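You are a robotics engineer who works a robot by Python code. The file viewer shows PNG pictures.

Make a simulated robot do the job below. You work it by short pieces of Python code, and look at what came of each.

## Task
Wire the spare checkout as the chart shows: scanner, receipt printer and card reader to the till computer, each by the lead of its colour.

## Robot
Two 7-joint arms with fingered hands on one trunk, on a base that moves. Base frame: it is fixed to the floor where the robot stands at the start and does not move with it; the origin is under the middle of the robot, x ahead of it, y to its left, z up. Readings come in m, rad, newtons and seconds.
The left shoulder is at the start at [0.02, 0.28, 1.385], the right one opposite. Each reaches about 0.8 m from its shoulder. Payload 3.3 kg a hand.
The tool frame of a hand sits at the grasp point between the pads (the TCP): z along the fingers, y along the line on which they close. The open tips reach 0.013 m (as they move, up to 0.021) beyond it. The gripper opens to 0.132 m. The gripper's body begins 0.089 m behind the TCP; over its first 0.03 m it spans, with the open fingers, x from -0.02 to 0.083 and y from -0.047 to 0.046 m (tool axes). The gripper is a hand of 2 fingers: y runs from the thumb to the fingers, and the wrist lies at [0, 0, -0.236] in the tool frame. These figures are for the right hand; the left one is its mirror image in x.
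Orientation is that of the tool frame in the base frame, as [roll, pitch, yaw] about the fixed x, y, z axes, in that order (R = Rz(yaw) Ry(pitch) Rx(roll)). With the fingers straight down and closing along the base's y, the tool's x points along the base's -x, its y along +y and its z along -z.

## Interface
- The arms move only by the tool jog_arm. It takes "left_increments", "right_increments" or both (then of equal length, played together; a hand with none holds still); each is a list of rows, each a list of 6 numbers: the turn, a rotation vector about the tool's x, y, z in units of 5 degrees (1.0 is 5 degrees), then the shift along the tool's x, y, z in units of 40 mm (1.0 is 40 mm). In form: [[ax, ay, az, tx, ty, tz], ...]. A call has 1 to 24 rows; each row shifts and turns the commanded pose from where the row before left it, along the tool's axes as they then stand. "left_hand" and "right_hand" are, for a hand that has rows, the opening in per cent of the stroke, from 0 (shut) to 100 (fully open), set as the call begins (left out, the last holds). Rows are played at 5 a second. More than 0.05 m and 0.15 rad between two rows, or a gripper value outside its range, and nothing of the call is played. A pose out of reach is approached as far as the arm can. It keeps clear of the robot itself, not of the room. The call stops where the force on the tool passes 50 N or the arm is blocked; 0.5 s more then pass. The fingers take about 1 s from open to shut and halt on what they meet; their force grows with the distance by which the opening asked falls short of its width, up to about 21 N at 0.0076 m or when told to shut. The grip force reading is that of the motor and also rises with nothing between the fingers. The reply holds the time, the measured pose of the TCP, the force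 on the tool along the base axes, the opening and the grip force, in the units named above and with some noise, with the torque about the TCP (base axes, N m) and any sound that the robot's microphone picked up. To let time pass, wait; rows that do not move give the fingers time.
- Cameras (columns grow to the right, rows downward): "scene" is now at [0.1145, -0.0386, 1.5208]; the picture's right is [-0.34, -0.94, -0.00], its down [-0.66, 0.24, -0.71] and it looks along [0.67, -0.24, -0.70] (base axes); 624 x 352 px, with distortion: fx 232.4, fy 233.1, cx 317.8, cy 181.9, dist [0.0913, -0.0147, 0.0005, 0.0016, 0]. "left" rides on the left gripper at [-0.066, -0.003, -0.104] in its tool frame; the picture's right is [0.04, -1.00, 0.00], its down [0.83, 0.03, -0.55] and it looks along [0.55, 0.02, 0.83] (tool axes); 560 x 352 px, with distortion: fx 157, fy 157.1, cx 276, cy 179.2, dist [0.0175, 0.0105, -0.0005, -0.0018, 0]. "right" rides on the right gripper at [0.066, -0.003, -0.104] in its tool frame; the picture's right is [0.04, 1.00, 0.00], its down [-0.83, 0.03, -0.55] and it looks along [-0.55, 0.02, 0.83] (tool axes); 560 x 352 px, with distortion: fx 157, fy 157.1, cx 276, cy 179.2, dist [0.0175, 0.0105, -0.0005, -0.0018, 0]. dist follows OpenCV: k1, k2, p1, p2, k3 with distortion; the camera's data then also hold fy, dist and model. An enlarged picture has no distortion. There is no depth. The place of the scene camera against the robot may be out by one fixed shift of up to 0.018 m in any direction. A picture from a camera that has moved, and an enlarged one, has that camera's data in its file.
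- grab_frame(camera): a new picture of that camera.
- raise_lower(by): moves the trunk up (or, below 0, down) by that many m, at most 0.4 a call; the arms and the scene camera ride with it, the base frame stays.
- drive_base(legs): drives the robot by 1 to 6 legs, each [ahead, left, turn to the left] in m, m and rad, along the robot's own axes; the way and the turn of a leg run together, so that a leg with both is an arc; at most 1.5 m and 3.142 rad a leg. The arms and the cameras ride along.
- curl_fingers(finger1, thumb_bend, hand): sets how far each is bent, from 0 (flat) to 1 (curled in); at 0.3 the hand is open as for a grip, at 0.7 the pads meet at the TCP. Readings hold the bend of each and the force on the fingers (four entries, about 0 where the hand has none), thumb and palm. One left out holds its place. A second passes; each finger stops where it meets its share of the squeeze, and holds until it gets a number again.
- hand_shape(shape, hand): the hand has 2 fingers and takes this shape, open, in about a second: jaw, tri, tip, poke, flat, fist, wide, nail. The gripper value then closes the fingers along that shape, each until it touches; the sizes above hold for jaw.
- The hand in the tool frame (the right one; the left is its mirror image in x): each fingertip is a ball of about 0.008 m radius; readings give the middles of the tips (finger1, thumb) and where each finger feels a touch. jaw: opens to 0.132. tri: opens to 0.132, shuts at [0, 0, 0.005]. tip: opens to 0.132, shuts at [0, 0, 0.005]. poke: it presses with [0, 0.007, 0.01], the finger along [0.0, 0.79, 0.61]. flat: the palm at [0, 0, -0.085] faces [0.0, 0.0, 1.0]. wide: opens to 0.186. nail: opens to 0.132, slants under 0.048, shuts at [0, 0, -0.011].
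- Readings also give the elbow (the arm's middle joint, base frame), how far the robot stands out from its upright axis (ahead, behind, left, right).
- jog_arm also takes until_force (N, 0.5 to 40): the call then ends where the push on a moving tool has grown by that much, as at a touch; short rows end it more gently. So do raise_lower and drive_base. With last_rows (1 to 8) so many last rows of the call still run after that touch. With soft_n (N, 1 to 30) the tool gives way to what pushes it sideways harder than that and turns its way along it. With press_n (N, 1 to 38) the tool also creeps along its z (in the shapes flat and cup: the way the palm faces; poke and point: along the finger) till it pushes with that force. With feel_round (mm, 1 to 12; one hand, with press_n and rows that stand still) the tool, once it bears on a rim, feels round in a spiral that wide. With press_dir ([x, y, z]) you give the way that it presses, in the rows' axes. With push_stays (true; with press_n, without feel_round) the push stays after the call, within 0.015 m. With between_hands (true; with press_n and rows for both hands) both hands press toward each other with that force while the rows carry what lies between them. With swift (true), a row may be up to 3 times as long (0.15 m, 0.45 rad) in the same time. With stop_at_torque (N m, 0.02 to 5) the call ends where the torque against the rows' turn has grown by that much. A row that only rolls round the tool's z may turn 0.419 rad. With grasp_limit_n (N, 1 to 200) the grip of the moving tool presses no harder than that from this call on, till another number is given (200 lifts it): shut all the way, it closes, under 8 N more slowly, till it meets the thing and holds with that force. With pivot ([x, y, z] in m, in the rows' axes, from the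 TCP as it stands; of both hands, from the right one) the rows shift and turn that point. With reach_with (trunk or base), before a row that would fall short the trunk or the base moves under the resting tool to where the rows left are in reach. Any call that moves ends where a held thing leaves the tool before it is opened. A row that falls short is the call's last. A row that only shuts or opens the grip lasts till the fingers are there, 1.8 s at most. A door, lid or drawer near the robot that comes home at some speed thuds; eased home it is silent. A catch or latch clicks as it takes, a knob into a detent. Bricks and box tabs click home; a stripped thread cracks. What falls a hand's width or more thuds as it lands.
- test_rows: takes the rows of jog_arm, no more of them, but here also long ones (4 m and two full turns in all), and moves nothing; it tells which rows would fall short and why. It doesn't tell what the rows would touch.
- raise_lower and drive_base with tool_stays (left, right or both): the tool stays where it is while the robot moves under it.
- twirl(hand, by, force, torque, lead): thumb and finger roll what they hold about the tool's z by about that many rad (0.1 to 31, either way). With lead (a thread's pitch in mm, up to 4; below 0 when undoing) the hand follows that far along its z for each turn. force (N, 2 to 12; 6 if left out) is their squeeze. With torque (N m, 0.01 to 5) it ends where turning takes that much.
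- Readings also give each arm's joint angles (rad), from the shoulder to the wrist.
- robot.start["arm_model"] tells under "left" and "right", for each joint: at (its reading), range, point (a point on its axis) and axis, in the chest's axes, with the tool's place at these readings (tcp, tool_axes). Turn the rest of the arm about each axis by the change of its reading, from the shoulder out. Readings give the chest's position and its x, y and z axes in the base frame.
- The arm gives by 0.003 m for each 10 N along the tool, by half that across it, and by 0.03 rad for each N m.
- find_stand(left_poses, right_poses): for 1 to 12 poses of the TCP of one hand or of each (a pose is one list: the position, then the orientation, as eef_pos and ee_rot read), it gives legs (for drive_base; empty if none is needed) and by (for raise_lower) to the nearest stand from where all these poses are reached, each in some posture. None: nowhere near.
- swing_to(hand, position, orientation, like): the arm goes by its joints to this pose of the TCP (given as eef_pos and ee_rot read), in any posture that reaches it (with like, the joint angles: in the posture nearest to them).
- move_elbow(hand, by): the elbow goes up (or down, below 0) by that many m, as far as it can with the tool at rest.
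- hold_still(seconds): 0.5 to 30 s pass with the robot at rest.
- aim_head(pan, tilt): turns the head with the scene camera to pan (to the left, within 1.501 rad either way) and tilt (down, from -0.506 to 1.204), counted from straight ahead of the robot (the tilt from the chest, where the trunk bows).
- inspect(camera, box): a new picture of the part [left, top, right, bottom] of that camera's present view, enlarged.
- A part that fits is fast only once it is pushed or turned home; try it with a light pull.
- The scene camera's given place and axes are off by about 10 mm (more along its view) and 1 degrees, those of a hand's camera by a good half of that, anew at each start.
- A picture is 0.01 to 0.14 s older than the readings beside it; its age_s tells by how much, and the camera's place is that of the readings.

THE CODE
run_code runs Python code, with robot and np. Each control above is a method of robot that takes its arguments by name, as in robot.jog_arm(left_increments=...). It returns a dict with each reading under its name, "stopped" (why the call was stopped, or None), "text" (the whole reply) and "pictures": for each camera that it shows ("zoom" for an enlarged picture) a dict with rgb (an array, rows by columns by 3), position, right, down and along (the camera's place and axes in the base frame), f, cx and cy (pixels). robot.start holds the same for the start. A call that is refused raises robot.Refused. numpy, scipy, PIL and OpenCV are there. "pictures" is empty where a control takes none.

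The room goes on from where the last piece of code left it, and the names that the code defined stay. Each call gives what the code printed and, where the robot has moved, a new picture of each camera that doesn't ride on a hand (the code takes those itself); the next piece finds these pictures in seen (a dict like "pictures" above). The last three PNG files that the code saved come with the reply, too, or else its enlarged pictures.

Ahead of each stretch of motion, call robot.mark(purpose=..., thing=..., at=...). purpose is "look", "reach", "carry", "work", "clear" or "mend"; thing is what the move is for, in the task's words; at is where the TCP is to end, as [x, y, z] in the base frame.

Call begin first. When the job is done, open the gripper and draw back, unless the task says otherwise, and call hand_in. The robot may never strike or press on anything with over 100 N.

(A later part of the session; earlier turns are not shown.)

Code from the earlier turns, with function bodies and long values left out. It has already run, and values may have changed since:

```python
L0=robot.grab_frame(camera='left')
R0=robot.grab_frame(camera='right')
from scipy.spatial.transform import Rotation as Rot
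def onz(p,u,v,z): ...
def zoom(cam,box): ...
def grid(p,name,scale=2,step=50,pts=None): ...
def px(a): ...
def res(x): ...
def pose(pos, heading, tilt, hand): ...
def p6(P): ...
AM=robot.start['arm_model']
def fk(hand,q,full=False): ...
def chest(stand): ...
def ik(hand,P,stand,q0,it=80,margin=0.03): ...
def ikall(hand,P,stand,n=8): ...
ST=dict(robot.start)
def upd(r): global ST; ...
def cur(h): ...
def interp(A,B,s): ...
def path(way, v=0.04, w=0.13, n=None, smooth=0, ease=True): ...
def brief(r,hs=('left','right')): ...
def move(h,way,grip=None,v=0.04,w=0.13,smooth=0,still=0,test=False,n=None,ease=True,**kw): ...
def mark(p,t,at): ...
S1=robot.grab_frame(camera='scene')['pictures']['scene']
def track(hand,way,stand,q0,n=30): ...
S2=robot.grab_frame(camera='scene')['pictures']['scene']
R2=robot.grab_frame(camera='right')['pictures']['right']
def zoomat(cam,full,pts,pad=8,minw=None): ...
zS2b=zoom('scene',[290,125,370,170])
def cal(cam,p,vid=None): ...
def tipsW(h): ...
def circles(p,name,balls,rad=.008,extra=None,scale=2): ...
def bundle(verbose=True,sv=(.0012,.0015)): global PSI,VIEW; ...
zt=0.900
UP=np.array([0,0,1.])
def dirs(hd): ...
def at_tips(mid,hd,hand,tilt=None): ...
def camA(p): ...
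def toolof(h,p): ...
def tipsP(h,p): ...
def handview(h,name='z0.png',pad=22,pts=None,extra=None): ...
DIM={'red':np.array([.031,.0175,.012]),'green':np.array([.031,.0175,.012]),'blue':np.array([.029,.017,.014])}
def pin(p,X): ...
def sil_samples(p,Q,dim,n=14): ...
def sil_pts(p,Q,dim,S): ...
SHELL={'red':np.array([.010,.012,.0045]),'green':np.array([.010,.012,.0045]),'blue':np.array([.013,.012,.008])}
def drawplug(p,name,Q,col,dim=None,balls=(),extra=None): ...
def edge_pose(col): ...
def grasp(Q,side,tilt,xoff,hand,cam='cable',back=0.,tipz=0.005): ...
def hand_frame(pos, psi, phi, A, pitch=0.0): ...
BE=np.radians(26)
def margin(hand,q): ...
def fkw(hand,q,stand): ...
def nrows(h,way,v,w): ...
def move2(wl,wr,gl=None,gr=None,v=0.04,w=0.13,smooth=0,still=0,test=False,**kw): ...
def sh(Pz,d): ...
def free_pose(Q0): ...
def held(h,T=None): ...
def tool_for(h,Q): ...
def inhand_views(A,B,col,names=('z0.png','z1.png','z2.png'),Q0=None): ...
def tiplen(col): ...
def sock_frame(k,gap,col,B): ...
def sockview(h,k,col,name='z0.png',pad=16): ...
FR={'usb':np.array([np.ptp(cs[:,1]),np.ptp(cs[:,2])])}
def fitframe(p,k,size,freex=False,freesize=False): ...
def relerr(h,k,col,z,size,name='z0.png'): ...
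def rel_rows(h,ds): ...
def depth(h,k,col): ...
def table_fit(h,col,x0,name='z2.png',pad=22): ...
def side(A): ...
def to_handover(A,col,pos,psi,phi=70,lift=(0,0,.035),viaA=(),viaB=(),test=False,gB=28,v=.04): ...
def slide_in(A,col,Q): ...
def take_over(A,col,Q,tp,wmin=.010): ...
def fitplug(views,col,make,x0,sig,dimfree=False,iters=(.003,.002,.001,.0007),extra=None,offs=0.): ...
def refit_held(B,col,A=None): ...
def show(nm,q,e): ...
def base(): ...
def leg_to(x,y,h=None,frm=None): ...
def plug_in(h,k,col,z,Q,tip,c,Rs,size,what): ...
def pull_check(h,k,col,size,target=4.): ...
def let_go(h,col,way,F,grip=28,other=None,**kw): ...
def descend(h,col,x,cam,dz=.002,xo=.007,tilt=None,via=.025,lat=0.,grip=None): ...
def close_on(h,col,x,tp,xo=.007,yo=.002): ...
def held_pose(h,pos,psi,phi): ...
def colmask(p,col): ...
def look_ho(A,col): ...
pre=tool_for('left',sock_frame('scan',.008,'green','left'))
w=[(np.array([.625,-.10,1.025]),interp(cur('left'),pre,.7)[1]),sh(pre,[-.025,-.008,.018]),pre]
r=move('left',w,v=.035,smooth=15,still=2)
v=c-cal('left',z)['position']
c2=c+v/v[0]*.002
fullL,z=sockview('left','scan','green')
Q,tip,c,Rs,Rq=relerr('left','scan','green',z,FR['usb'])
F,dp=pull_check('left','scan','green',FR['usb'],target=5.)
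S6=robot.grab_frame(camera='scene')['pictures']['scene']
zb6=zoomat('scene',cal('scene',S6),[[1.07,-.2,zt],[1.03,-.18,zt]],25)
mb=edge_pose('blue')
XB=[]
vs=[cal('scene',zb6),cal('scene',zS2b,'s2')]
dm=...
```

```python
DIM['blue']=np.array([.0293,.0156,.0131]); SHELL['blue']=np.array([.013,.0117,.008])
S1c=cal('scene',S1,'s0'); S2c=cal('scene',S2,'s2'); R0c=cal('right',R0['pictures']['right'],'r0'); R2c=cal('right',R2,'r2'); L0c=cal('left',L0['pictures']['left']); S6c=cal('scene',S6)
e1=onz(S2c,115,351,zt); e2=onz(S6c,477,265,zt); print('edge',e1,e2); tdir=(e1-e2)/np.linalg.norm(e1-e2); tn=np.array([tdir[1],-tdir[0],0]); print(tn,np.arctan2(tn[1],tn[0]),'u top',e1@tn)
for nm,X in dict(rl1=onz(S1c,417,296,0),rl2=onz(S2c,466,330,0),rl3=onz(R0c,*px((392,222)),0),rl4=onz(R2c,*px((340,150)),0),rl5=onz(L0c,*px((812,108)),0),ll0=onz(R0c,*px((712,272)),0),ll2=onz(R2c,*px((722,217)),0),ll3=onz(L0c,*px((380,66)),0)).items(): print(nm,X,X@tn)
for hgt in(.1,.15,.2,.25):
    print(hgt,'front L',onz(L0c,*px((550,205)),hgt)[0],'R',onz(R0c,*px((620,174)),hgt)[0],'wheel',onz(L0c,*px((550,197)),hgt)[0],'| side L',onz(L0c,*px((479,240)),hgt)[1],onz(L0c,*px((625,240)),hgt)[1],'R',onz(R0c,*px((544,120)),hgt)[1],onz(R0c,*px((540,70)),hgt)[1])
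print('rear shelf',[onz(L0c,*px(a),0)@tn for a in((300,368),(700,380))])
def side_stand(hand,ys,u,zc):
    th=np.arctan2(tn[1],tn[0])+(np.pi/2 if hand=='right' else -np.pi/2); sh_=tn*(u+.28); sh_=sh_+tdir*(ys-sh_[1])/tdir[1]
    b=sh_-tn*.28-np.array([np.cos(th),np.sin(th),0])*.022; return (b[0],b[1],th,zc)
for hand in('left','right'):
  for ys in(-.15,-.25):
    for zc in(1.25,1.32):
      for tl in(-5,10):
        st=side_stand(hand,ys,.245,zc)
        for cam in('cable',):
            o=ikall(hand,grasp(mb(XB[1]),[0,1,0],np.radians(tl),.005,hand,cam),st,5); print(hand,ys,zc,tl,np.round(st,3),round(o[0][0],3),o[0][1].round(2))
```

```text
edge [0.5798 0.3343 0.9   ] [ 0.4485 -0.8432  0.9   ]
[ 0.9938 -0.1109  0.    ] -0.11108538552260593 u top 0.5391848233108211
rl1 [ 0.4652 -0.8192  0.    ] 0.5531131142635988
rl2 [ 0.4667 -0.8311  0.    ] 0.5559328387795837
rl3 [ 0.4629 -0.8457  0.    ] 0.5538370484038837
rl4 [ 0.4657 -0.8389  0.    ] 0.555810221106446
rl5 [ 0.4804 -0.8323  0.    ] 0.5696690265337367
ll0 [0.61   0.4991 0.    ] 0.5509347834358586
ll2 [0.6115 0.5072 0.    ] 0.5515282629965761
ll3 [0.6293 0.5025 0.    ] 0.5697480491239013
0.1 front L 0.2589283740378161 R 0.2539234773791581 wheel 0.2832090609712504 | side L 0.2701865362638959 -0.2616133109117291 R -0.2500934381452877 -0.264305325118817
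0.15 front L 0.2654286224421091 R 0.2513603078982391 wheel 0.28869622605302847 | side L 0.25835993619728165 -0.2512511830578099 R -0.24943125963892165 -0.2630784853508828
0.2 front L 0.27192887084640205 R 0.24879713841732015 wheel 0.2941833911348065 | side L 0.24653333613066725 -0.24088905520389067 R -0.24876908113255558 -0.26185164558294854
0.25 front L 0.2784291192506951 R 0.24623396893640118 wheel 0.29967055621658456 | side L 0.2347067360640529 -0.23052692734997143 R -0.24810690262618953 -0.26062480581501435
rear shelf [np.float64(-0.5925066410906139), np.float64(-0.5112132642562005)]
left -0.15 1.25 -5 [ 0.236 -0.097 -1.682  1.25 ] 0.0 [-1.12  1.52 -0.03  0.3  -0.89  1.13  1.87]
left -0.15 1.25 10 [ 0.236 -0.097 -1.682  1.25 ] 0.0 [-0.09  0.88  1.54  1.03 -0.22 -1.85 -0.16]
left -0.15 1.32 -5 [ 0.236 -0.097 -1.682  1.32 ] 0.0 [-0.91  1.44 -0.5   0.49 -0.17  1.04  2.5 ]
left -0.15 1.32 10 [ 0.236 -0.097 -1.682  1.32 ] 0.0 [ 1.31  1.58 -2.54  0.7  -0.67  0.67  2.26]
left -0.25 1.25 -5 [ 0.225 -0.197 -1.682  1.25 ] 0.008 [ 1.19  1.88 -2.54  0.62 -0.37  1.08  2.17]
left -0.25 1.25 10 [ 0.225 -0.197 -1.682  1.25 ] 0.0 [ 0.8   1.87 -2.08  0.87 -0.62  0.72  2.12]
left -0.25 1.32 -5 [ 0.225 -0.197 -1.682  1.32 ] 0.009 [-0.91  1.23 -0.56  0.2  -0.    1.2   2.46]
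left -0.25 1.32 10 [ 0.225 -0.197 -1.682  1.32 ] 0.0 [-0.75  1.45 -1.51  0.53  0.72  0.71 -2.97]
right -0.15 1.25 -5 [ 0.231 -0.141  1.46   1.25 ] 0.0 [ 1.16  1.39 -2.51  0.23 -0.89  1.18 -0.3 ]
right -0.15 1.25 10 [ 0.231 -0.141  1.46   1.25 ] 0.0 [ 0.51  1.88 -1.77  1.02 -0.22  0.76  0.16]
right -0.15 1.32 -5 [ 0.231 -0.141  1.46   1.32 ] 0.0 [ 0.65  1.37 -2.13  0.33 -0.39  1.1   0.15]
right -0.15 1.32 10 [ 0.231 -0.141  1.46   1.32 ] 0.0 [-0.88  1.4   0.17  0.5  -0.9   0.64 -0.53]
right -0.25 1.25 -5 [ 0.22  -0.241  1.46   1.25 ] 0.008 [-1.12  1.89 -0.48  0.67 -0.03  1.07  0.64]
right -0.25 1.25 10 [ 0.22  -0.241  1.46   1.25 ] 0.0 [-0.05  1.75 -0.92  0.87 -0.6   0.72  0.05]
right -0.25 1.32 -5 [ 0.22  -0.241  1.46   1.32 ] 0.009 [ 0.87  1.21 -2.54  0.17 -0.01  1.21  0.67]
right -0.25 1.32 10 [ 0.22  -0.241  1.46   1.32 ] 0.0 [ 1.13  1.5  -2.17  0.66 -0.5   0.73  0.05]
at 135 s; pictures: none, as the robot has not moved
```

```python
TB=np.radians(8)
def bluegrasp(x,dz=0): return sh(grasp(mb(x),[0,1,0],TB,.002,'right','cable'),[0,0,dz])
def run(st,q,W,zs=None):
    out=[]
    for i,(a,b) in enumerate(zip(W[:-1],W[1:])):
        q,e=track('right',[a,b],st,q,8); c,Rc=chest(st); el=c+Rc@fk('right',q,True)[2][3]; print('  ',i,round(e,3),q.round(2),el.round(2))
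    return q
for ys,zc in((-.15,1.30),(-.22,1.30),(-.15,1.36)):
    st=side_stand('right',ys,.262,zc); print(np.round(st,3))
    q=np.array([1.75,.9,-1.93,1.79,-1.2,.1,.6]); T0=fkw('right',q,st); print(T0[0],np.degrees(Rot.from_matrix(T0[1]).as_euler('xyz')))
    W=[T0,bluegrasp([.85,-.19,1.3],.2),bluegrasp(XB[1],.08),bluegrasp(XB[1]),bluegrasp([1.0,-.21,1.1],.15),bluegrasp([.70,-.34,1.9],.15),bluegrasp([.66,-.33,2.1]),bluegrasp([.68,-.34,1.9],.15),bluegrasp([1.0,-.255,.6],.15),bluegrasp([1.0,-.255,.6]),bluegrasp([.98,-.27,.6],.15),bluegrasp([.66,-.45,1.5],.15),bluegrasp([.62,-.46,1.5])]
    run(st,q,W)
```

```text
[ 0.248 -0.141  1.46   1.3  ]
[0.6189 0.2124 0.9801] [174.0099   5.2441 -80.1128]
   0 0.222 [ 1.17  2.54 -1.15  2.04 -1.44  0.41 -0.21] [ 0.69 -0.37  1.4 ]
   1 0.001 [ 1.11  1.92 -1.61  0.92 -1.14  0.47 -0.49] [ 0.8  -0.25  1.33]
   2 0.0 [ 1.4   1.82 -2.16  0.89 -0.82  0.53 -0.34] [ 0.81 -0.23  1.29]
   3 0.0 [ 1.    2.13 -1.37  1.14 -1.3   0.46 -0.52] [ 0.78 -0.29  1.38]
   4 0.106 [ 0.16  2.54 -2.54  2.28  0.43  0.45 -1.11] [ 0.7  -0.23  1.53]
   5 0.027 [ 0.93  2.54 -2.54  2.25 -0.22 -0.02 -1.37] [ 0.68 -0.37  1.42]
   6 0.027 [ 0.14  2.54 -2.54  2.34  0.42  0.42 -1.14] [ 0.7  -0.22  1.53]
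   7 0.023 [ 0.21  2.25 -1.86  1.42  0.17  0.72  0.8 ] [ 0.77 -0.22  1.46]
   8 0.0 [ 0.44  1.87 -2.14  1.24  0.24  0.49  0.83] [ 0.81 -0.22  1.35]
   9 0.0 [ 0.22  2.3  -1.92  1.5   0.2   0.68  0.76] [ 0.76 -0.22  1.47]
   10 0.093 [ 0.34  2.54 -2.54  2.08  0.14  0.51 -0.77] [ 0.7  -0.27  1.51]
   11 0.121 [ 0.9   2.54 -2.54  2.02 -0.34  0.18 -0.85] [ 0.68 -0.36  1.43]
[ 0.24  -0.211  1.46   1.3  ]
[0.6111 0.1424 0.9801] [174.0099   5.2441 -80.1128]
   0 0.208 [ 2.39  1.48 -2.54  0.91 -1.44  0.3  -0.49] [ 0.81 -0.21  1.32]
   1 0.0 [ 0.87  1.77 -1.32  0.86 -1.18  0.44 -0.4 ] [ 0.81 -0.27  1.33]
   2 0.0 [ 0.98  1.67 -1.82  0.88 -0.74  0.56 -0.14] [ 0.81 -0.26  1.3 ]
   3 0.0 [ 0.85  2.01 -1.18  1.14 -1.3   0.43 -0.37] [ 0.79 -0.32  1.38]
   4 0.09 [ 1.25  2.54 -1.37  2.48 -1.44  0.29 -0.47] [ 0.68 -0.45  1.38]
   5 0.09 [ 0.94  2.43 -2.54  2.39 -0.11 -0.22 -1.28] [ 0.7  -0.42  1.41]
   6 0.009 [-0.02  2.54 -2.43  2.48  0.54  0.36 -1.08] [ 0.7  -0.26  1.53]
   7 0.008 [-0.08  2.25 -1.65  1.44  0.3   0.68  1.02] [ 0.77 -0.24  1.46]
   8 0.0 [-0.12  1.86 -1.57  1.28  0.23  0.46  0.98] [ 0.81 -0.25  1.36]
   9 0.0 [-0.08  2.29 -1.72  1.55  0.35  0.62  1.  ] [ 0.76 -0.24  1.47]
   10 0.057 [ 0.19  2.54 -2.54  2.28  0.34  0.4  -0.75] [ 0.69 -0.31  1.52]
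   11 0.085 [ 0.87  2.54 -2.54  2.22 -0.23  0.01 -0.79] [ 0.68 -0.43  1.43]
[ 0.248 -0.141  1.46   1.36 ]
[0.6189 0.2124 1.0401] [174.0099   5.2441 -80.1128]
   0 0.099 [ 1.36  2.49 -1.36  2.06 -1.43  0.22 -0.22] [ 0.7  -0.38  1.41]
   1 0.0 [ 1.5   1.85 -2.03  0.83 -1.05  0.44 -0.51] [ 0.81 -0.24  1.35]
   2 0.0 [ 0.41  1.49 -2.35  0.72  0.61  0.61  0.86] [ 0.82 -0.18  1.31]
   3 0.054 [-0.63  1.5  -2.54  0.06  1.44 -0.17  1.83] [ 0.81 -0.22  1.35]
   4 0.295 [-1.12  0.92 -2.54  0.06  1.44 -1.26  0.61] [ 0.73 -0.35  1.3 ]
   5 0.328 [-0.97  0.57 -1.37  0.06  1.44  0.57 -0.1 ] [ 0.64 -0.37  1.21]
   6 0.182 [-1.12  0.58  0.12  0.06  1.44  1.98  0.09] [ 0.67 -0.37  1.23]
   7 0.182 [-1.12  1.47 -2.54  0.06  1.44 -0.65  2.36] [ 0.81 -0.23  1.36]
   8 0.042 [-0.45  1.24 -2.54  0.06  1.2  -0.    2.17] [ 0.79 -0.25  1.27]
   9 0.171 [-1.12  1.44 -2.54  0.06  1.44 -0.65  2.33] [ 0.81 -0.24  1.36]
   10 0.276 [-1.12  0.6  -2.54  0.07  1.44 -1.3   0.67] [ 0.65 -0.4   1.27]
   11 0.225 [-1.12  0.42 -2.21  0.06  1.44 -0.52  0.4 ] [ 0.6  -0.41  1.26]
at 135 s; pictures: none, as the robot has not moved
```

```python
def track2(hand,way,stand,q,n=10):
    # follow the path, and use the spare joint to keep away from the limits
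    rg=np.array(AM[hand]['range']); mid=rg.mean(1); half=(rg[:,1]-rg[:,0])/2; worst=0; q=np.array(q)
    for P_ in path(way,n=n,ease=False):
        for _ in range(2):
            T,A,pts,axs=fk(hand,q,True); J=np.vstack([np.cross(axs,T-pts).T,.3*axs.T]); nv=np.linalg.svd(J)[2][-1]
            g=-((q-mid)/half)**5/half; q=q+np.clip(nv@g,-.3,.3)*nv*.4
        q,e=ik(hand,P_,stand,q,30); worst=max(worst,e)
    return q,worst
def run(st,q,W):
    for i,(a,b) in enumerate(zip(W[:-1],W[1:])):
        q,e=track2('right',[a,b],st,q,8); c,Rc=chest(st); el=c+Rc@fk('right',q,True)[2][3]; print('  ',b[0].round(2),round(e,3),q.round(2),el.round(2))
    return q
for ys in(-.13,-.2,-.26):
    lo=side_stand('right',ys,.262,1.30); hi=side_stand('right',ys,.262,1.46); print(np.round(lo,3))
    q=np.array([1.1,1.9,-1.6,.9,-1.1,.47,-.5])
    q=run(lo,q,[bluegrasp(XB[1],.06),bluegrasp(XB[1])])
    q=run(hi,q,[bluegrasp(XB[1],.16),bluegrasp([.85,-.28,1.4],.15),bluegrasp([.69,-.34,1.9],.15),bluegrasp([.66,-.33,2.1]),bluegrasp([.68,-.34,1.9],.15),bluegrasp([1.0,-.255,.6],.2)])
    q=run(lo,q,[bluegrasp([1.0,-.255,.6],.04),bluegrasp([1.0,-.255,.6])])
    q=run(hi,q,[bluegrasp([1.0,-.255,.6],.16),bluegrasp([.68,-.43,1.3],.15),bluegrasp([.62,-.46,1.5])])
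```

```text
[ 0.25  -0.121  1.46   1.3  ]
   [ 1.03 -0.19  0.91] 0.0 [ 1.26  1.85 -2.16  0.94 -0.67  0.6  -0.25] [ 0.81 -0.22  1.3 ]
   [ 0.85 -0.28  1.06] 0.0 [ 1.12  2.4  -2.28  1.76 -0.41  0.24 -0.59] [ 0.72 -0.34  1.53]
   [ 0.69 -0.34  1.06] 0.033 [ 0.98  2.54 -2.54  2.08 -0.25  0.1  -1.2 ] [ 0.69 -0.35  1.57]
   [ 0.66 -0.33  0.91] 0.097 [ 1.67  2.54 -2.54  1.69 -0.86 -0.03 -1.52] [ 0.68 -0.38  1.41]
   [ 0.68 -0.34  1.06] 0.097 [ 0.97  2.54 -2.54  2.11 -0.25  0.08 -1.2 ] [ 0.69 -0.35  1.57]
   [ 1.   -0.25  1.11] 0.038 [ 0.87  2.1  -2.04  1.28 -0.39  0.53  0.37] [ 0.78 -0.26  1.53]
   [ 1.   -0.25  0.91] 0.0 [ 1.04  2.02 -2.22  1.21 -0.36  0.5   0.36] [ 0.79 -0.26  1.34]
   [ 0.68 -0.43  1.06] 0.091 [ 0.99  2.54 -2.54  1.88 -0.33  0.25 -0.67] [ 0.69 -0.35  1.57]
   [ 0.62 -0.46  0.91] 0.13 [ 2.19  2.54 -2.54  0.06 -1.25  0.45 -2.25] [ 0.69 -0.32  1.31]
[ 0.242 -0.191  1.46   1.3  ]
   [ 1.03 -0.19  0.91] 0.0 [ 0.97  1.72 -1.87  0.93 -0.66  0.58 -0.1 ] [ 0.81 -0.25  1.3 ]
   [ 0.85 -0.28  1.06] 0.0 [ 0.88  2.2  -2.15  1.87 -0.24  0.15 -0.32] [ 0.76 -0.35  1.55]
   [ 0.69 -0.34  1.06] 0.0 [ 1.03  2.52 -2.54  2.24 -0.19 -0.09 -1.16] [ 0.68 -0.43  1.56]
   [ 0.66 -0.33  0.91] 0.074 [ 1.75  2.54 -2.54  1.85 -0.87 -0.2  -1.38] [ 0.68 -0.44  1.4 ]
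   [ 0.68 -0.34  1.06] 0.074 [ 1.03  2.54 -2.54  2.27 -0.21 -0.11 -1.16] [ 0.68 -0.43  1.56]
   [ 1.   -0.25  1.11] 0.004 [ 0.7   2.02 -1.8   1.34 -0.45  0.47  0.49] [ 0.79 -0.3   1.53]
   [ 1.   -0.25  0.91] 0.0 [ 0.74  1.91 -1.95  1.27 -0.3   0.45  0.56] [ 0.8  -0.29  1.35]
   [ 0.68 -0.43  1.06] 0.056 [ 0.95  2.54 -2.54  2.09 -0.21  0.06 -0.6 ] [ 0.68 -0.42  1.58]
   [ 0.62 -0.46  0.91] 0.148 [ 1.58  2.54 -2.54  1.65 -0.83  0.04 -0.98] [ 0.68 -0.45  1.44]
[ 0.236 -0.251  1.46   1.3  ]
   [ 1.03 -0.19  0.91] 0.0 [ 0.71  1.53 -1.37  0.66 -0.96  0.52 -0.29] [ 0.81 -0.26  1.27]
   [ 0.85 -0.28  1.06] 0.0 [ 0.56  2.06 -1.89  1.91 -0.14  0.11 -0.1 ] [ 0.78 -0.36  1.55]
   [ 0.69 -0.34  1.06] 0.0 [ 0.32  1.97 -2.32  2.34  0.49 -0.23 -0.89] [ 0.79 -0.34  1.54]
   [ 0.66 -0.33  0.91] 0.0 [-0.07  1.36 -1.91  1.91  0.57 -0.42 -0.86] [ 0.79 -0.31  1.38]
   [ 0.68 -0.34  1.06] 0.0 [-0.39  1.81 -1.9   2.37  0.87 -0.27 -0.92] [ 0.8  -0.29  1.5 ]
   [ 1.   -0.25  1.11] 0.0 [-0.24  1.98 -1.39  1.35  0.17  0.5   1.03] [ 0.8  -0.27  1.55]
   [ 1.   -0.25  0.91] 0.0 [-0.19  1.86 -1.34  1.28  0.06  0.46  0.95] [ 0.8  -0.28  1.36]
   [ 0.68 -0.43  1.06] 0.0 [-0.42  1.47 -2.34  2.17  1.42 -0.23 -0.48] [ 0.8  -0.33  1.42]
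   [ 0.62 -0.46  0.91] 0.0 [-0.65  1.05 -1.75  1.66  1.06 -0.4  -0.5 ] [ 0.74 -0.39  1.33]
at 135 s; pictures: none, as the robot has not moved
```

```python
def rel2w(Pz,b=None):
    b=base() if b is None else b; R_=Rot.from_euler('z',b[2]).as_matrix(); return np.array([b[0],b[1],0])+R_@Pz[0],R_@Pz[1]
stS=side_stand('right',-.20,.262,1.305); print(stS)
print(robot.find_stand(right_poses=[p6(bluegrasp(XB[1]))])['text'])
sideR=rel2w(pose([.04,-.68,1.13],XB[1][2]-stS[2],TB,'right')); travL=rel2w(pose([.36,.24,1.06],np.radians(-20),BE,'left'))
wl=let_go('left','green',[travL],F)
c0=cur('right'); wr=[pose([.52,-.66,1.08],np.radians(100),0.,'right'),pose([.40,-.92,1.11],np.radians(30),.1,'right'),sideR]
move2(wl,wr,test=True,smooth=20)
```

```text
(np.float64(0.24233945823306235), np.float64(-0.19082442271009314), np.float64(1.4597109412722906), 1.305)
legs: None
by: None
24 rows: right hand would fall short: row 15, 16, 17, 18, 19, 20, 21, 22, 23, 24 (row 15: joint 3, 5 at its end (1 is at the shoulder); short by 0.036 m and 0.157 rad; another posture of the arm reaches the last pose; with reach_with the robot looks for a place from which the rows are in reach)
left fingertips at the last pose, as now bent (base frame): [[0.541, -0.146, 1.056], [0.558, -0.1, 1.055]]
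right fingertips at the last pose, as now bent (base frame): [[0.235, -1.026, 1.123], [0.218, -1.067, 1.124]]
at 136 s; pictures: scene
```

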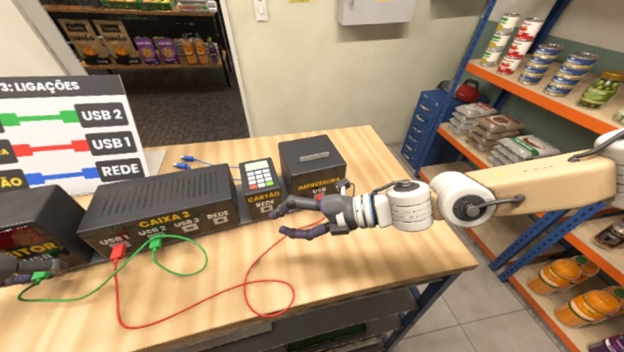

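```python
for zz,yy in((1.04,-.70),(1.02,-.72),(1.0,-.72)):
    sideR=rel2w(pose([.05,yy,zz],XB[1][2]-stS[2],TB,'right'))
    wr=[pose([.56,-.66,1.03],np.radians(100),0.,'right'),pose([.46,-.96,zz],np.radians(30),.1,'right'),sideR]
    print(zz,yy); move2(wl,wr,test=True,smooth=20)
```

```text
1.04 -0.7
24 rows: right hand would fall short: row 17, 18, 19, 20, 21, 22, 23, 24 (row 17: joint 3, 5 at its end (1 is at the shoulder); short by 0.041 m and 0.175 rad; another posture of the arm reaches the last pose; with reach_with the robot looks for a place from which the rows are in reach)
left fingertips at the last pose, as now bent (base frame): [[0.541, -0.146, 1.056], [0.558, -0.1, 1.055]]
right fingertips at the last pose, as now bent (base frame): [[0.245, -1.045, 1.033], [0.228, -1.087, 1.034]]
1.02 -0.72
24 rows: right hand would fall short: row 17, 18, 19, 20, 21, 22, 23, 24 (row 17: joint 3, 5 at its end (1 is at the shoulder); short by 0.016 m and 0.052 rad; another posture of the arm reaches the last pose; with reach_with the robot looks for a place from which the rows are in reach)
left fingertips at the last pose, as now bent (base frame): [[0.541, -0.146, 1.056], [0.558, -0.1, 1.055]]
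right fingertips at the last pose, as now bent (base frame): [[0.245, -1.065, 1.013], [0.228, -1.107, 1.014]]
1.0 -0.72
24 rows: right hand would fall short: row 18, 19, 20, 21, 22, 23, 24 (row 18: joint 3, 5 at its end (1 is at the shoulder); short by 0.026 m and 0.105 rad; another posture of the arm reaches the last pose; with reach_with the robot looks for a place from which the rows are in reach)
left fingertips at the last pose, as now bent (base frame): [[0.541, -0.146, 1.056], [0.558, -0.1, 1.055]]
right fingertips at the last pose, as now bent (base frame): [[0.245, -1.065, 0.993], [0.228, -1.107, 0.994]]
at 136 s; pictures: scene
```

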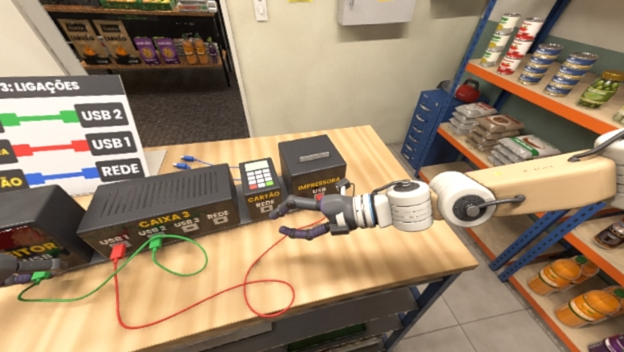

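```python
stNow=(*base(),ST['chest position'][2])
sideR=rel2w(pose([.04,-.72,1.03],XB[1][2]-stS[2],TB,'right'))
qS,e=ik('right',sideR,stNow,[.8,1.85,-1.7,1.2,-.7,.45,0.]); qS,e=track2('right',[sideR,sh(sideR,[0,0,.001])],stNow,qS,4); print(qS,e)
q0=np.array(ST['right_joint angles']); c_,Rc=chest(stNow)
for s in np.linspace(0,1,9):
    T,A,pts,_=fk('right',q0+(qS-q0)*s,True); print(round(s,2),'tcp',(c_+Rc@T).round(2),'cam',(c_+Rc@(T+A@[.083,0,-.1])).round(2),'wrist',(c_+Rc@pts[5]).round(2),'elbow',(c_+Rc@pts[3]).round(2))
# and the pick from that posture
q=run(stS,qS,[rel2w(pose([.04,-.72,1.03],XB[1][2]-stS[2],TB,'right'),np.array(stS[:3])),bluegrasp(XB[1],.06),bluegrasp(XB[1])])
```

```text
[ 0.7818  2.2226 -1.5282  1.5426 -0.7975  0.4746 -0.0601] 0.0002541464805414306
0.0 tcp [ 0.6  -0.42  1.05] cam [ 0.63 -0.55  1.08] wrist [ 0.5  -0.63  1.13] elbow [ 0.4  -0.85  1.23]
0.12 tcp [ 0.61 -0.51  1.  ] cam [ 0.63 -0.64  1.03] wrist [ 0.5  -0.69  1.11] elbow [ 0.36 -0.88  1.24]
0.25 tcp [ 0.6  -0.61  0.96] cam [ 0.6  -0.74  0.99] wrist [ 0.49 -0.76  1.1 ] elbow [ 0.32 -0.91  1.25]
0.38 tcp [ 0.58 -0.71  0.93] cam [ 0.54 -0.83  0.96] wrist [ 0.46 -0.84  1.1 ] elbow [ 0.28 -0.93  1.27]
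0.5 tcp [ 0.53 -0.81  0.91] cam [ 0.47 -0.92  0.95] wrist [ 0.42 -0.9   1.1 ] elbow [ 0.23 -0.93  1.29]
0.62 tcp [ 0.47 -0.9   0.92] cam [ 0.38 -0.98  0.97] wrist [ 0.37 -0.96  1.12] elbow [ 0.19 -0.94  1.32]
0.75 tcp [ 0.39 -0.98  0.94] cam [ 0.29 -1.03  1.  ] wrist [ 0.32 -1.01  1.16] elbow [ 0.16 -0.93  1.35]
0.88 tcp [ 0.31 -1.04  0.98] cam [ 0.2  -1.05  1.05] wrist [ 0.26 -1.05  1.21] elbow [ 0.13 -0.91  1.38]
1.0 tcp [ 0.23 -1.08  1.03] cam [ 0.14 -1.05  1.12] wrist [ 0.2  -1.07  1.27] elbow [ 0.1  -0.89  1.42]
   [ 1.03 -0.19  0.97] 0.0 [ 0.61  1.85 -1.47  1.05 -0.73  0.61 -0.09] [ 0.81 -0.26  1.35]
   [ 1.03 -0.19  0.91] 0.0 [ 0.64  1.72 -1.71  0.97 -0.46  0.62  0.06] [ 0.81 -0.24  1.32]
at 136 s; pictures: none, as the robot has not moved
```

```python
midR=pose([.50,-.90,1.04],np.radians(35),.08,'right')
wr=[pose([.58,-.66,1.04],np.radians(100),0.,'right'),midR]
move2(wl,wr,test=True,smooth=20)
mark('clear','green plug in the scanner',travL[0])
r=move2(wl,wr,smooth=20,gr=17); brief(r)
q0=np.array(ST['right_joint angles']); stNow=(*base(),ST['chest position'][2]); c_,Rc=chest(stNow)
for s in np.linspace(0,1,6):
    T,A,pts,_=fk('right',q0+(qS-q0)*s,True); print(round(s,2),'tcp',(c_+Rc@T).round(2),'wrist',(c_+Rc@pts[5]).round(2),'elbow',(c_+Rc@pts[3]).round(2))
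```

```text
22 rows: every row is in reach
left fingertips at the last pose, as now bent (base frame): [[0.541, -0.147, 1.055], [0.558, -0.101, 1.055]]
right fingertips at the last pose, as now bent (base frame): [[0.488, -0.884, 1.033], [0.514, -0.92, 1.034]]
t 141.7 stopped None base [0.1878, -0.3639, -0.002] chest z 1.3082
left pos [0.5475, -0.1237, 1.0592] rot [3.14, -0.45, -0.356] F [0.3, 0.0, -0.8] w 0.0383 gf 0.0 
   q [2.046, 0.846, -2.004, 2.475, -1.131, -0.293, 1.216] elbow [0.4052, 0.1142, 1.3942]
right pos [0.4992, -0.9023, 1.0379] rot [3.141, 0.082, -2.528] F [-0.4, -1.0, 0.5] w 0.0215 gf 0.0 
   q [2.283, 1.388, -2.262, 1.681, -1.487, 0.148, -0.36] elbow [0.2755, -0.9297, 1.3433]
  NOTE ["left joints allow a turn about the tool's z of: [4.189, -1.745]", "right joints allow a turn about the tool's z of: [3.316, -2.618]"]
0.0 tcp [ 0.5  -0.9   1.04] wrist [ 0.48 -0.91  1.28] elbow [ 0.28 -0.93  1.35]
0.2 tcp [ 0.46 -0.89  0.98] wrist [ 0.45 -0.94  1.21] elbow [ 0.24 -0.93  1.31]
0.4 tcp [ 0.41 -0.91  0.95] wrist [ 0.38 -0.98  1.17] elbow [ 0.19 -0.94  1.3 ]
0.6 tcp [ 0.34 -0.95  0.94] wrist [ 0.31 -1.02  1.16] elbow [ 0.14 -0.93  1.32]
0.8 tcp [ 0.28 -1.02  0.97] wrist [ 0.24 -1.05  1.2 ] elbow [ 0.11 -0.91  1.36]
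1.0 tcp [ 0.23 -1.08  1.03] wrist [ 0.2  -1.07  1.27] elbow [ 0.1  -0.89  1.42]
at 142 s; pictures: scene
```

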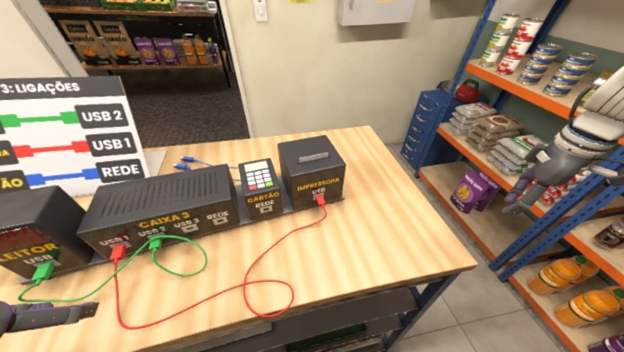

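```python
mark('reach','blue plug',sideR[0])
a=p6(sideR)
try:
    r=upd(robot.swing_to(hand='right',position=a[:3],orientation=a[3:],like=[float(v) for v in qS])); brief(r); print(r['stands out'])
except robot.Refused as ex: print('refused',ex)
```

```text
t 145.2 stopped None base [0.1878, -0.3639, -0.002] chest z 1.3064
left pos [0.5474, -0.1236, 1.0591] rot [3.14, -0.45, -0.356] F [-0.3, 0.0, -0.8] w 0.0383 gf 0.1 
   q [2.068, 0.845, -2.025, 2.47, -1.115, -0.283, 1.21] elbow [0.4058, 0.1157, 1.3958]
right pos [0.2271, -1.0833, 1.0308] rot [-3.139, 0.139, 2.751] F [-0.4, -0.8, -0.5] w 0.0215 gf 0.0 
   q [0.775, 2.231, -1.517, 1.557, -0.789, 0.475, -0.051] elbow [0.0959, -0.8916, 1.4189]
[0.383, 0.304, 0.549, 0.778]
at 145 s; pictures: scene
```

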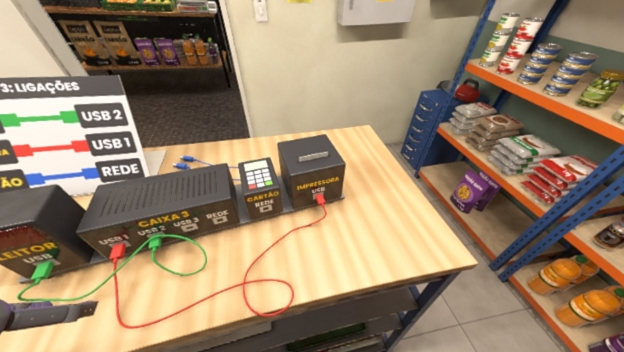

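```python
mark('reach','blue plug',[.96,-.23,1.13])
r=upd(robot.raise_lower(by=0.10)); brief(r,['right'])
r=upd(robot.drive_base(legs=[leg_to(.145,-.18),[0.,0.,float(stS[2]-base()[2])]])); brief(r); print(r['stands out'], base()[:2]@tn[:2])
mark('look','blue lead',cur('right')[0])
r=upd(robot.aim_head(pan=-1.42,tilt=0.85))
fr=robot.grab_frame(camera='right')['pictures']['right']; fl=robot.grab_frame(camera='left')['pictures']['left']; grid(fr,'r.png'); grid(fl,'l.png')
```

```text
t 147.0 stopped None base [0.1878, -0.3639, -0.002] chest z 1.4055
right pos [0.2272, -1.0839, 1.1288] rot [-3.141, 0.139, 2.751] F [0.4, 0.7, 0.1] w 0.0215 gf 0.1 
   q [0.651, 2.239, -1.539, 1.581, -0.639, 0.51, 0.026] elbow [0.1078, -0.8864, 1.5331]
t 152.1 stopped None base [0.1442, -0.1818, 1.47] chest z 1.4064
left pos [-0.0575, 0.2022, 1.159] rot [3.138, -0.454, 1.116] F [0.3, 0.9, 0.6] w 0.0383 gf 0.0 
   q [1.669, 0.892, -1.494, 2.473, -1.461, -0.267, 1.22] elbow [-0.3158, 0.0899, 1.429]
right pos [0.8668, -0.2113, 1.1287] rot [-3.141, 0.135, -2.058] F [0.5, 0.1, -0.7] w 0.0215 gf 0.1 
   q [0.649, 2.238, -1.536, 1.576, -0.641, 0.513, 0.024] elbow [0.6617, -0.3054, 1.5325]
[0.383, 0.303, 0.549, 0.779] 0.16346501700198326
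at 154 s; pictures: scene, r.png, l.png
```

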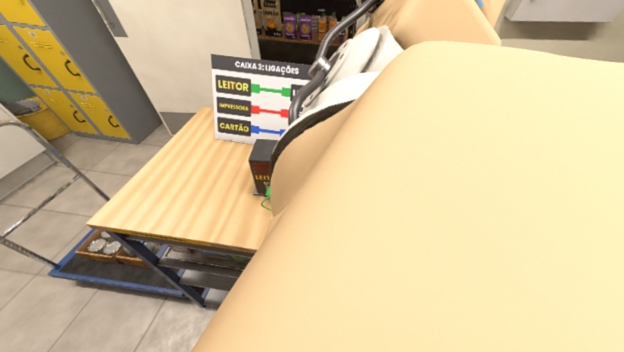

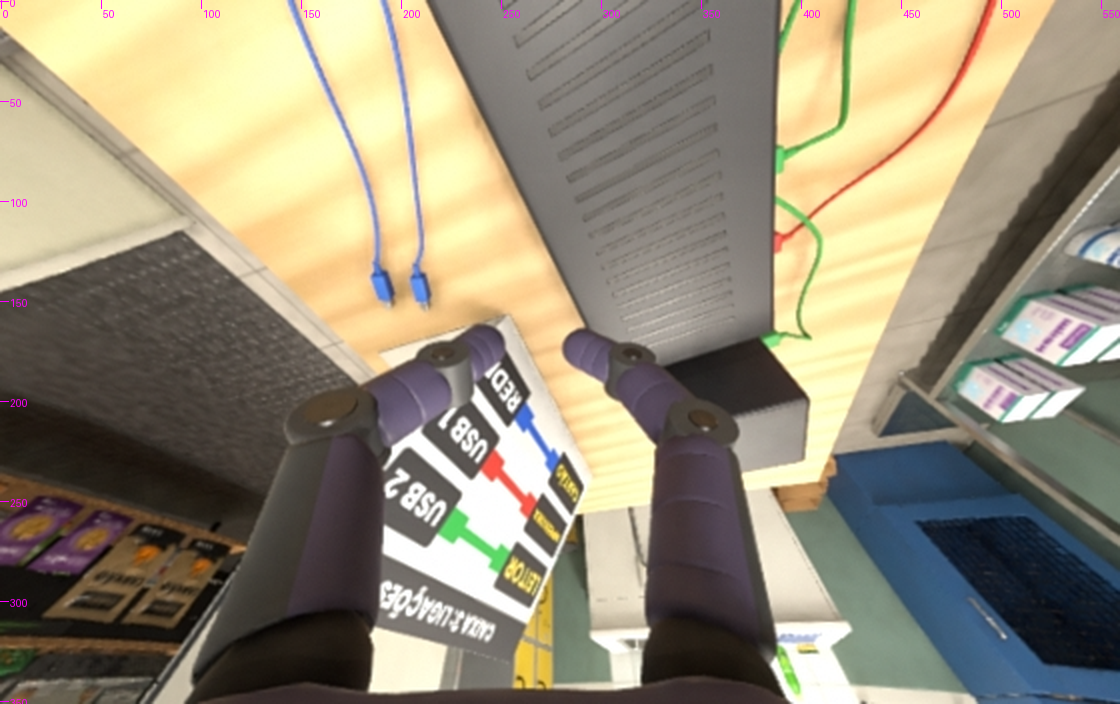

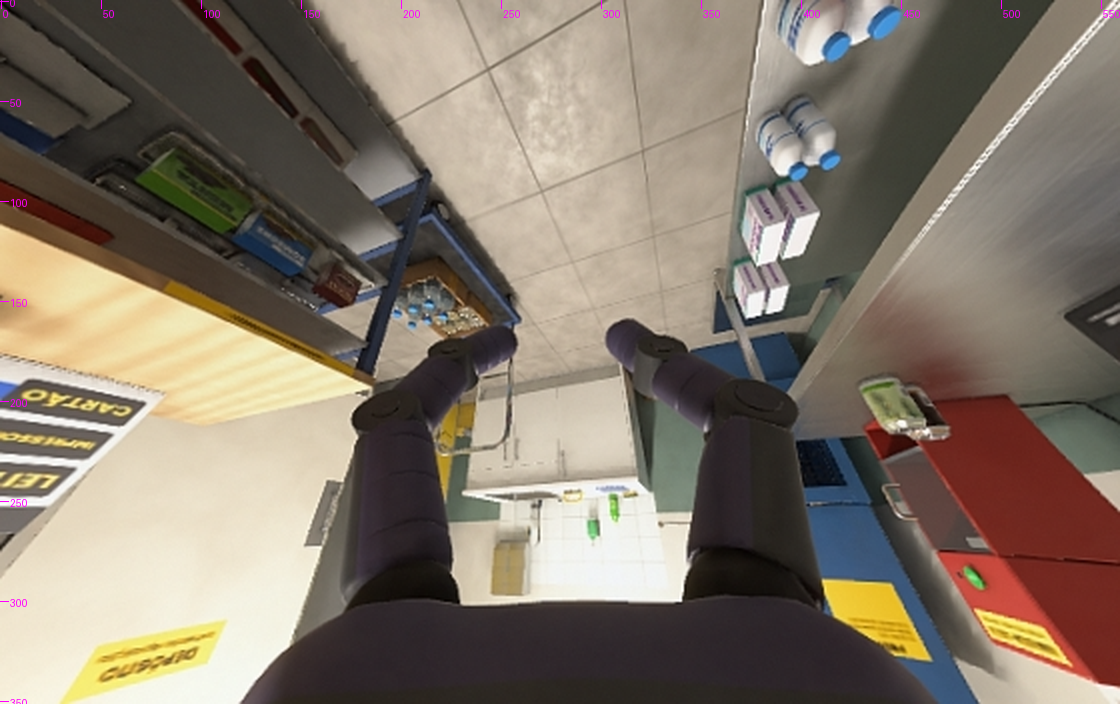

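```python
XB[0]=table_fit('right','blue',XB[0],'z0.png',pad=20); XB[1]=table_fit('right','blue',XB[1],'z1.png',pad=20)
L_=cal('left',fl); print('bench leg by left cam',onz(L_,*px((430,176)),0)@tn)
mark('reach','blue plug',[.965,-.225,1.03])
r=upd(robot.drive_base(legs=[leg_to(stS[0],stS[1],stS[2])])); brief(r,['right']); print('u',base()[:2]@tn[:2])
assert not r['stopped']
r=upd(robot.raise_lower(by=-0.10)); brief(r,['right'])
XB[0]=table_fit('right','blue',XB[0],'z0.png',pad=20); XB[1]=table_fit('right','blue',XB[1],'z1.png',pad=20)
grid(robot.grab_frame(camera='right')['pictures']['right'],'r.png')
G=bluegrasp(XB[1],.003); move('right',[sh(G,[0,0,.04]),G],test=True,v=.02,smooth=10)
```

```text
fit [ 1.0637 -0.2068  1.0628] dim  pts [76] med mm 0.066 
fit [ 1.0286 -0.1876  1.0569] dim  pts [76] med mm 0.077 
bench leg by left cam 0.564063523861942
t 155.6 stopped None base [0.2394, -0.1899, 1.457] chest z 1.4059
right pos [0.9607, -0.2278, 1.1301] rot [3.141, 0.138, -2.071] F [0.0, -0.6, 0.9] w 0.0215 gf 0.1 
   q [0.651, 2.241, -1.536, 1.583, -0.641, 0.511, 0.026] elbow [0.7584, -0.3208, 1.5349]
u 0.2589761807418884
t 157.4 stopped None base [0.2392, -0.1899, 1.457] chest z 1.3081
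right pos [0.9619, -0.227, 1.0306] rot [3.141, 0.138, -2.071] F [0.2, 0.7, -0.4] w 0.0215 gf 0.1 
   q [0.602, 2.241, -1.553, 1.585, -0.564, 0.525, 0.059] elbow [0.7576, -0.3156, 1.4412]
fit [ 1.0652 -0.206   1.0669] dim  pts [76] med mm 0.07 
fit [ 1.0307 -0.1876  0.9765] dim  pts [37] med mm 0.103 
9 rows: every row is in reach
right fingertips at the last pose, as now bent (base frame): [[1.016, -0.176, 0.91], [1.047, -0.197, 0.91]]
at 157 s; pictures: scene, z0.png, z1.png, r.png
```

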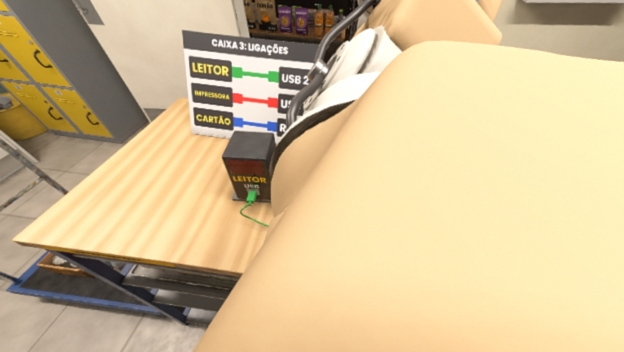

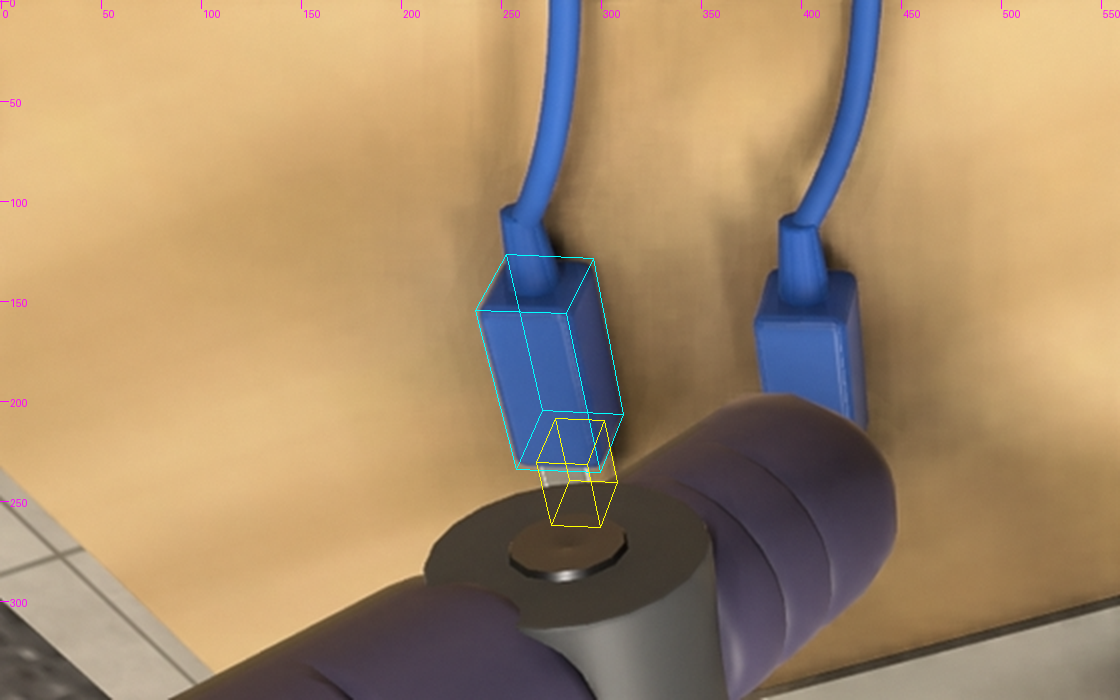

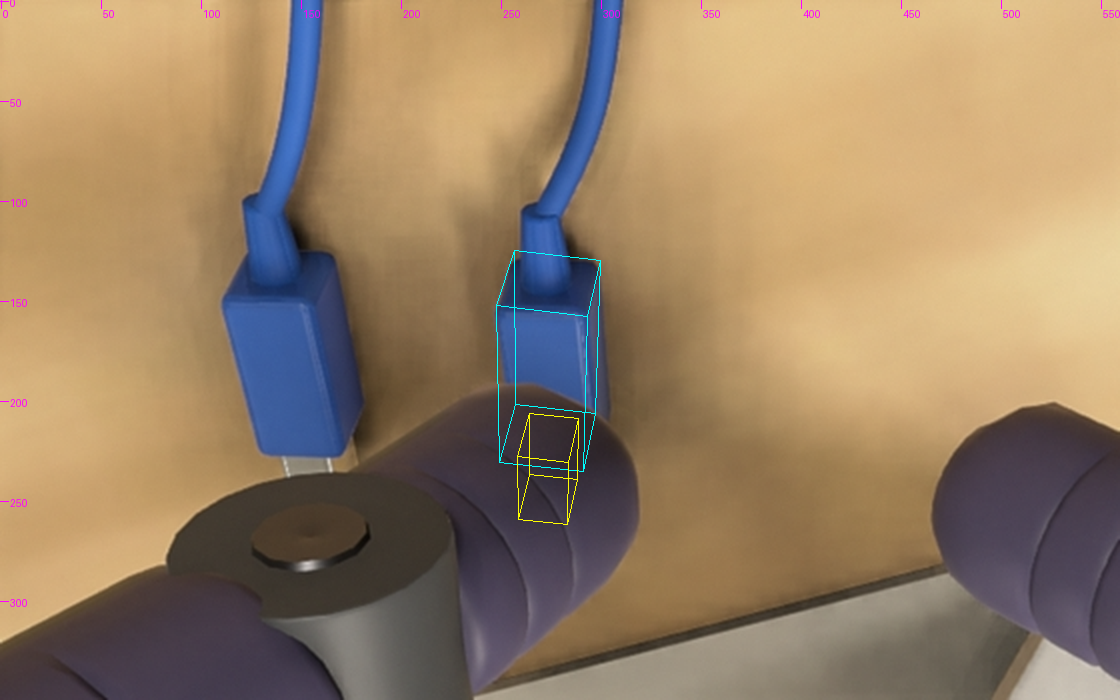

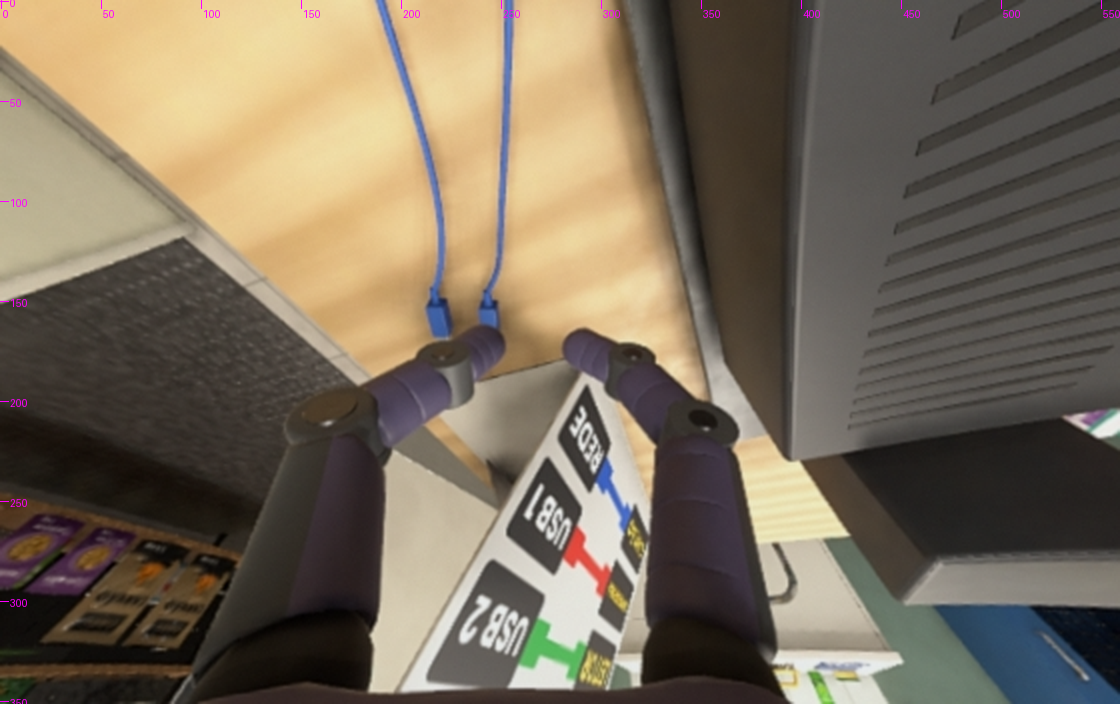

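```python
XB[1]=np.array([1.0301,-.1868,1.06])
XB[1],tp=descend('right','blue',XB[1],'cable',dz=.003,xo=.002,tilt=TB,via=.035,lat=.0012)
assert abs(tp[2])<.005 and abs(tp[0]-.002)<.006 and abs(tp[1]-.002)<.004
XB[1]=close_on('right','blue',XB[1],tp,xo=.002,yo=.0025)
grid(robot.grab_frame(camera='right')['pictures']['right'],'r.png')
```

```text
t 159.6 stopped None base [0.2392, -0.1899, 1.457] chest z 1.3081
right pos [1.0295, -0.1851, 0.9152] rot [-3.141, 0.14, -2.075] F [-0.6, -0.7, 0.4] w 0.0215 gf 0.2 
   q [0.569, 1.733, -1.67, 1.002, -0.415, 0.621, 0.103] elbow [0.8103, -0.2447, 1.3224]
  NOTE ['right_touch: [[0.0053, 0.0178, 0.0143], [0.005, -0.0207, 0.0145]]', "right joints allow a turn about the tool's z of: [3.316, -4.014]"]
[ 1.0297 -0.1851  0.9158]
fit [ 1.0309 -0.1869  1.0817] dim  pts [73] med mm 0.077 
tips in plug frame [array([ 0.0023,  0.0015, -0.0223]), array([0.0014, 0.0027, 0.0175])]
t 160.8 stopped None base [0.2392, -0.1899, 1.457] chest z 1.3085
right pos [1.0288, -0.185, 0.9137] rot [-3.141, 0.14, -2.075] F [-0.7, -0.6, 0.4] w 0.0118 gf 14.3 
   q [0.569, 1.733, -1.67, 1.004, -0.415, 0.62, 0.103] elbow [0.8103, -0.2447, 1.3224]
  NOTE ['left_mean force: [-0.23, 0.0, 0.01]', 'right_mean force: [0.26, -0.13, 1.92]', 'right_touch: [[0.0001, 0.007, 0.0036], [-0.0002, -0.0067, 0.004]]', "right joints allow a turn about the tool's z of: [3.316, -4.014]"]
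[12.0, 0.0, 0.0, 0.0, 12.6, 0.1] [[0.0007, 0.0116, 0.0038], [0.0008, -0.0127, 0.004]]
fit [ 1.03   -0.1859  1.0947] dim  pts [68] med mm 0.087 
(array([ 0.0011, -0.0009,  0.0062]), array([[-0.9898, -0.1394, -0.0307],
       [ 0.0313, -0.0025, -0.9995],
       [ 0.1393, -0.9902,  0.0069]])) [array([ 0.0005,  0.0024, -0.0125]), array([-0.0003,  0.0023,  0.0118])]
at 161 s; pictures: scene, z0.png, z1.png, r.png
```

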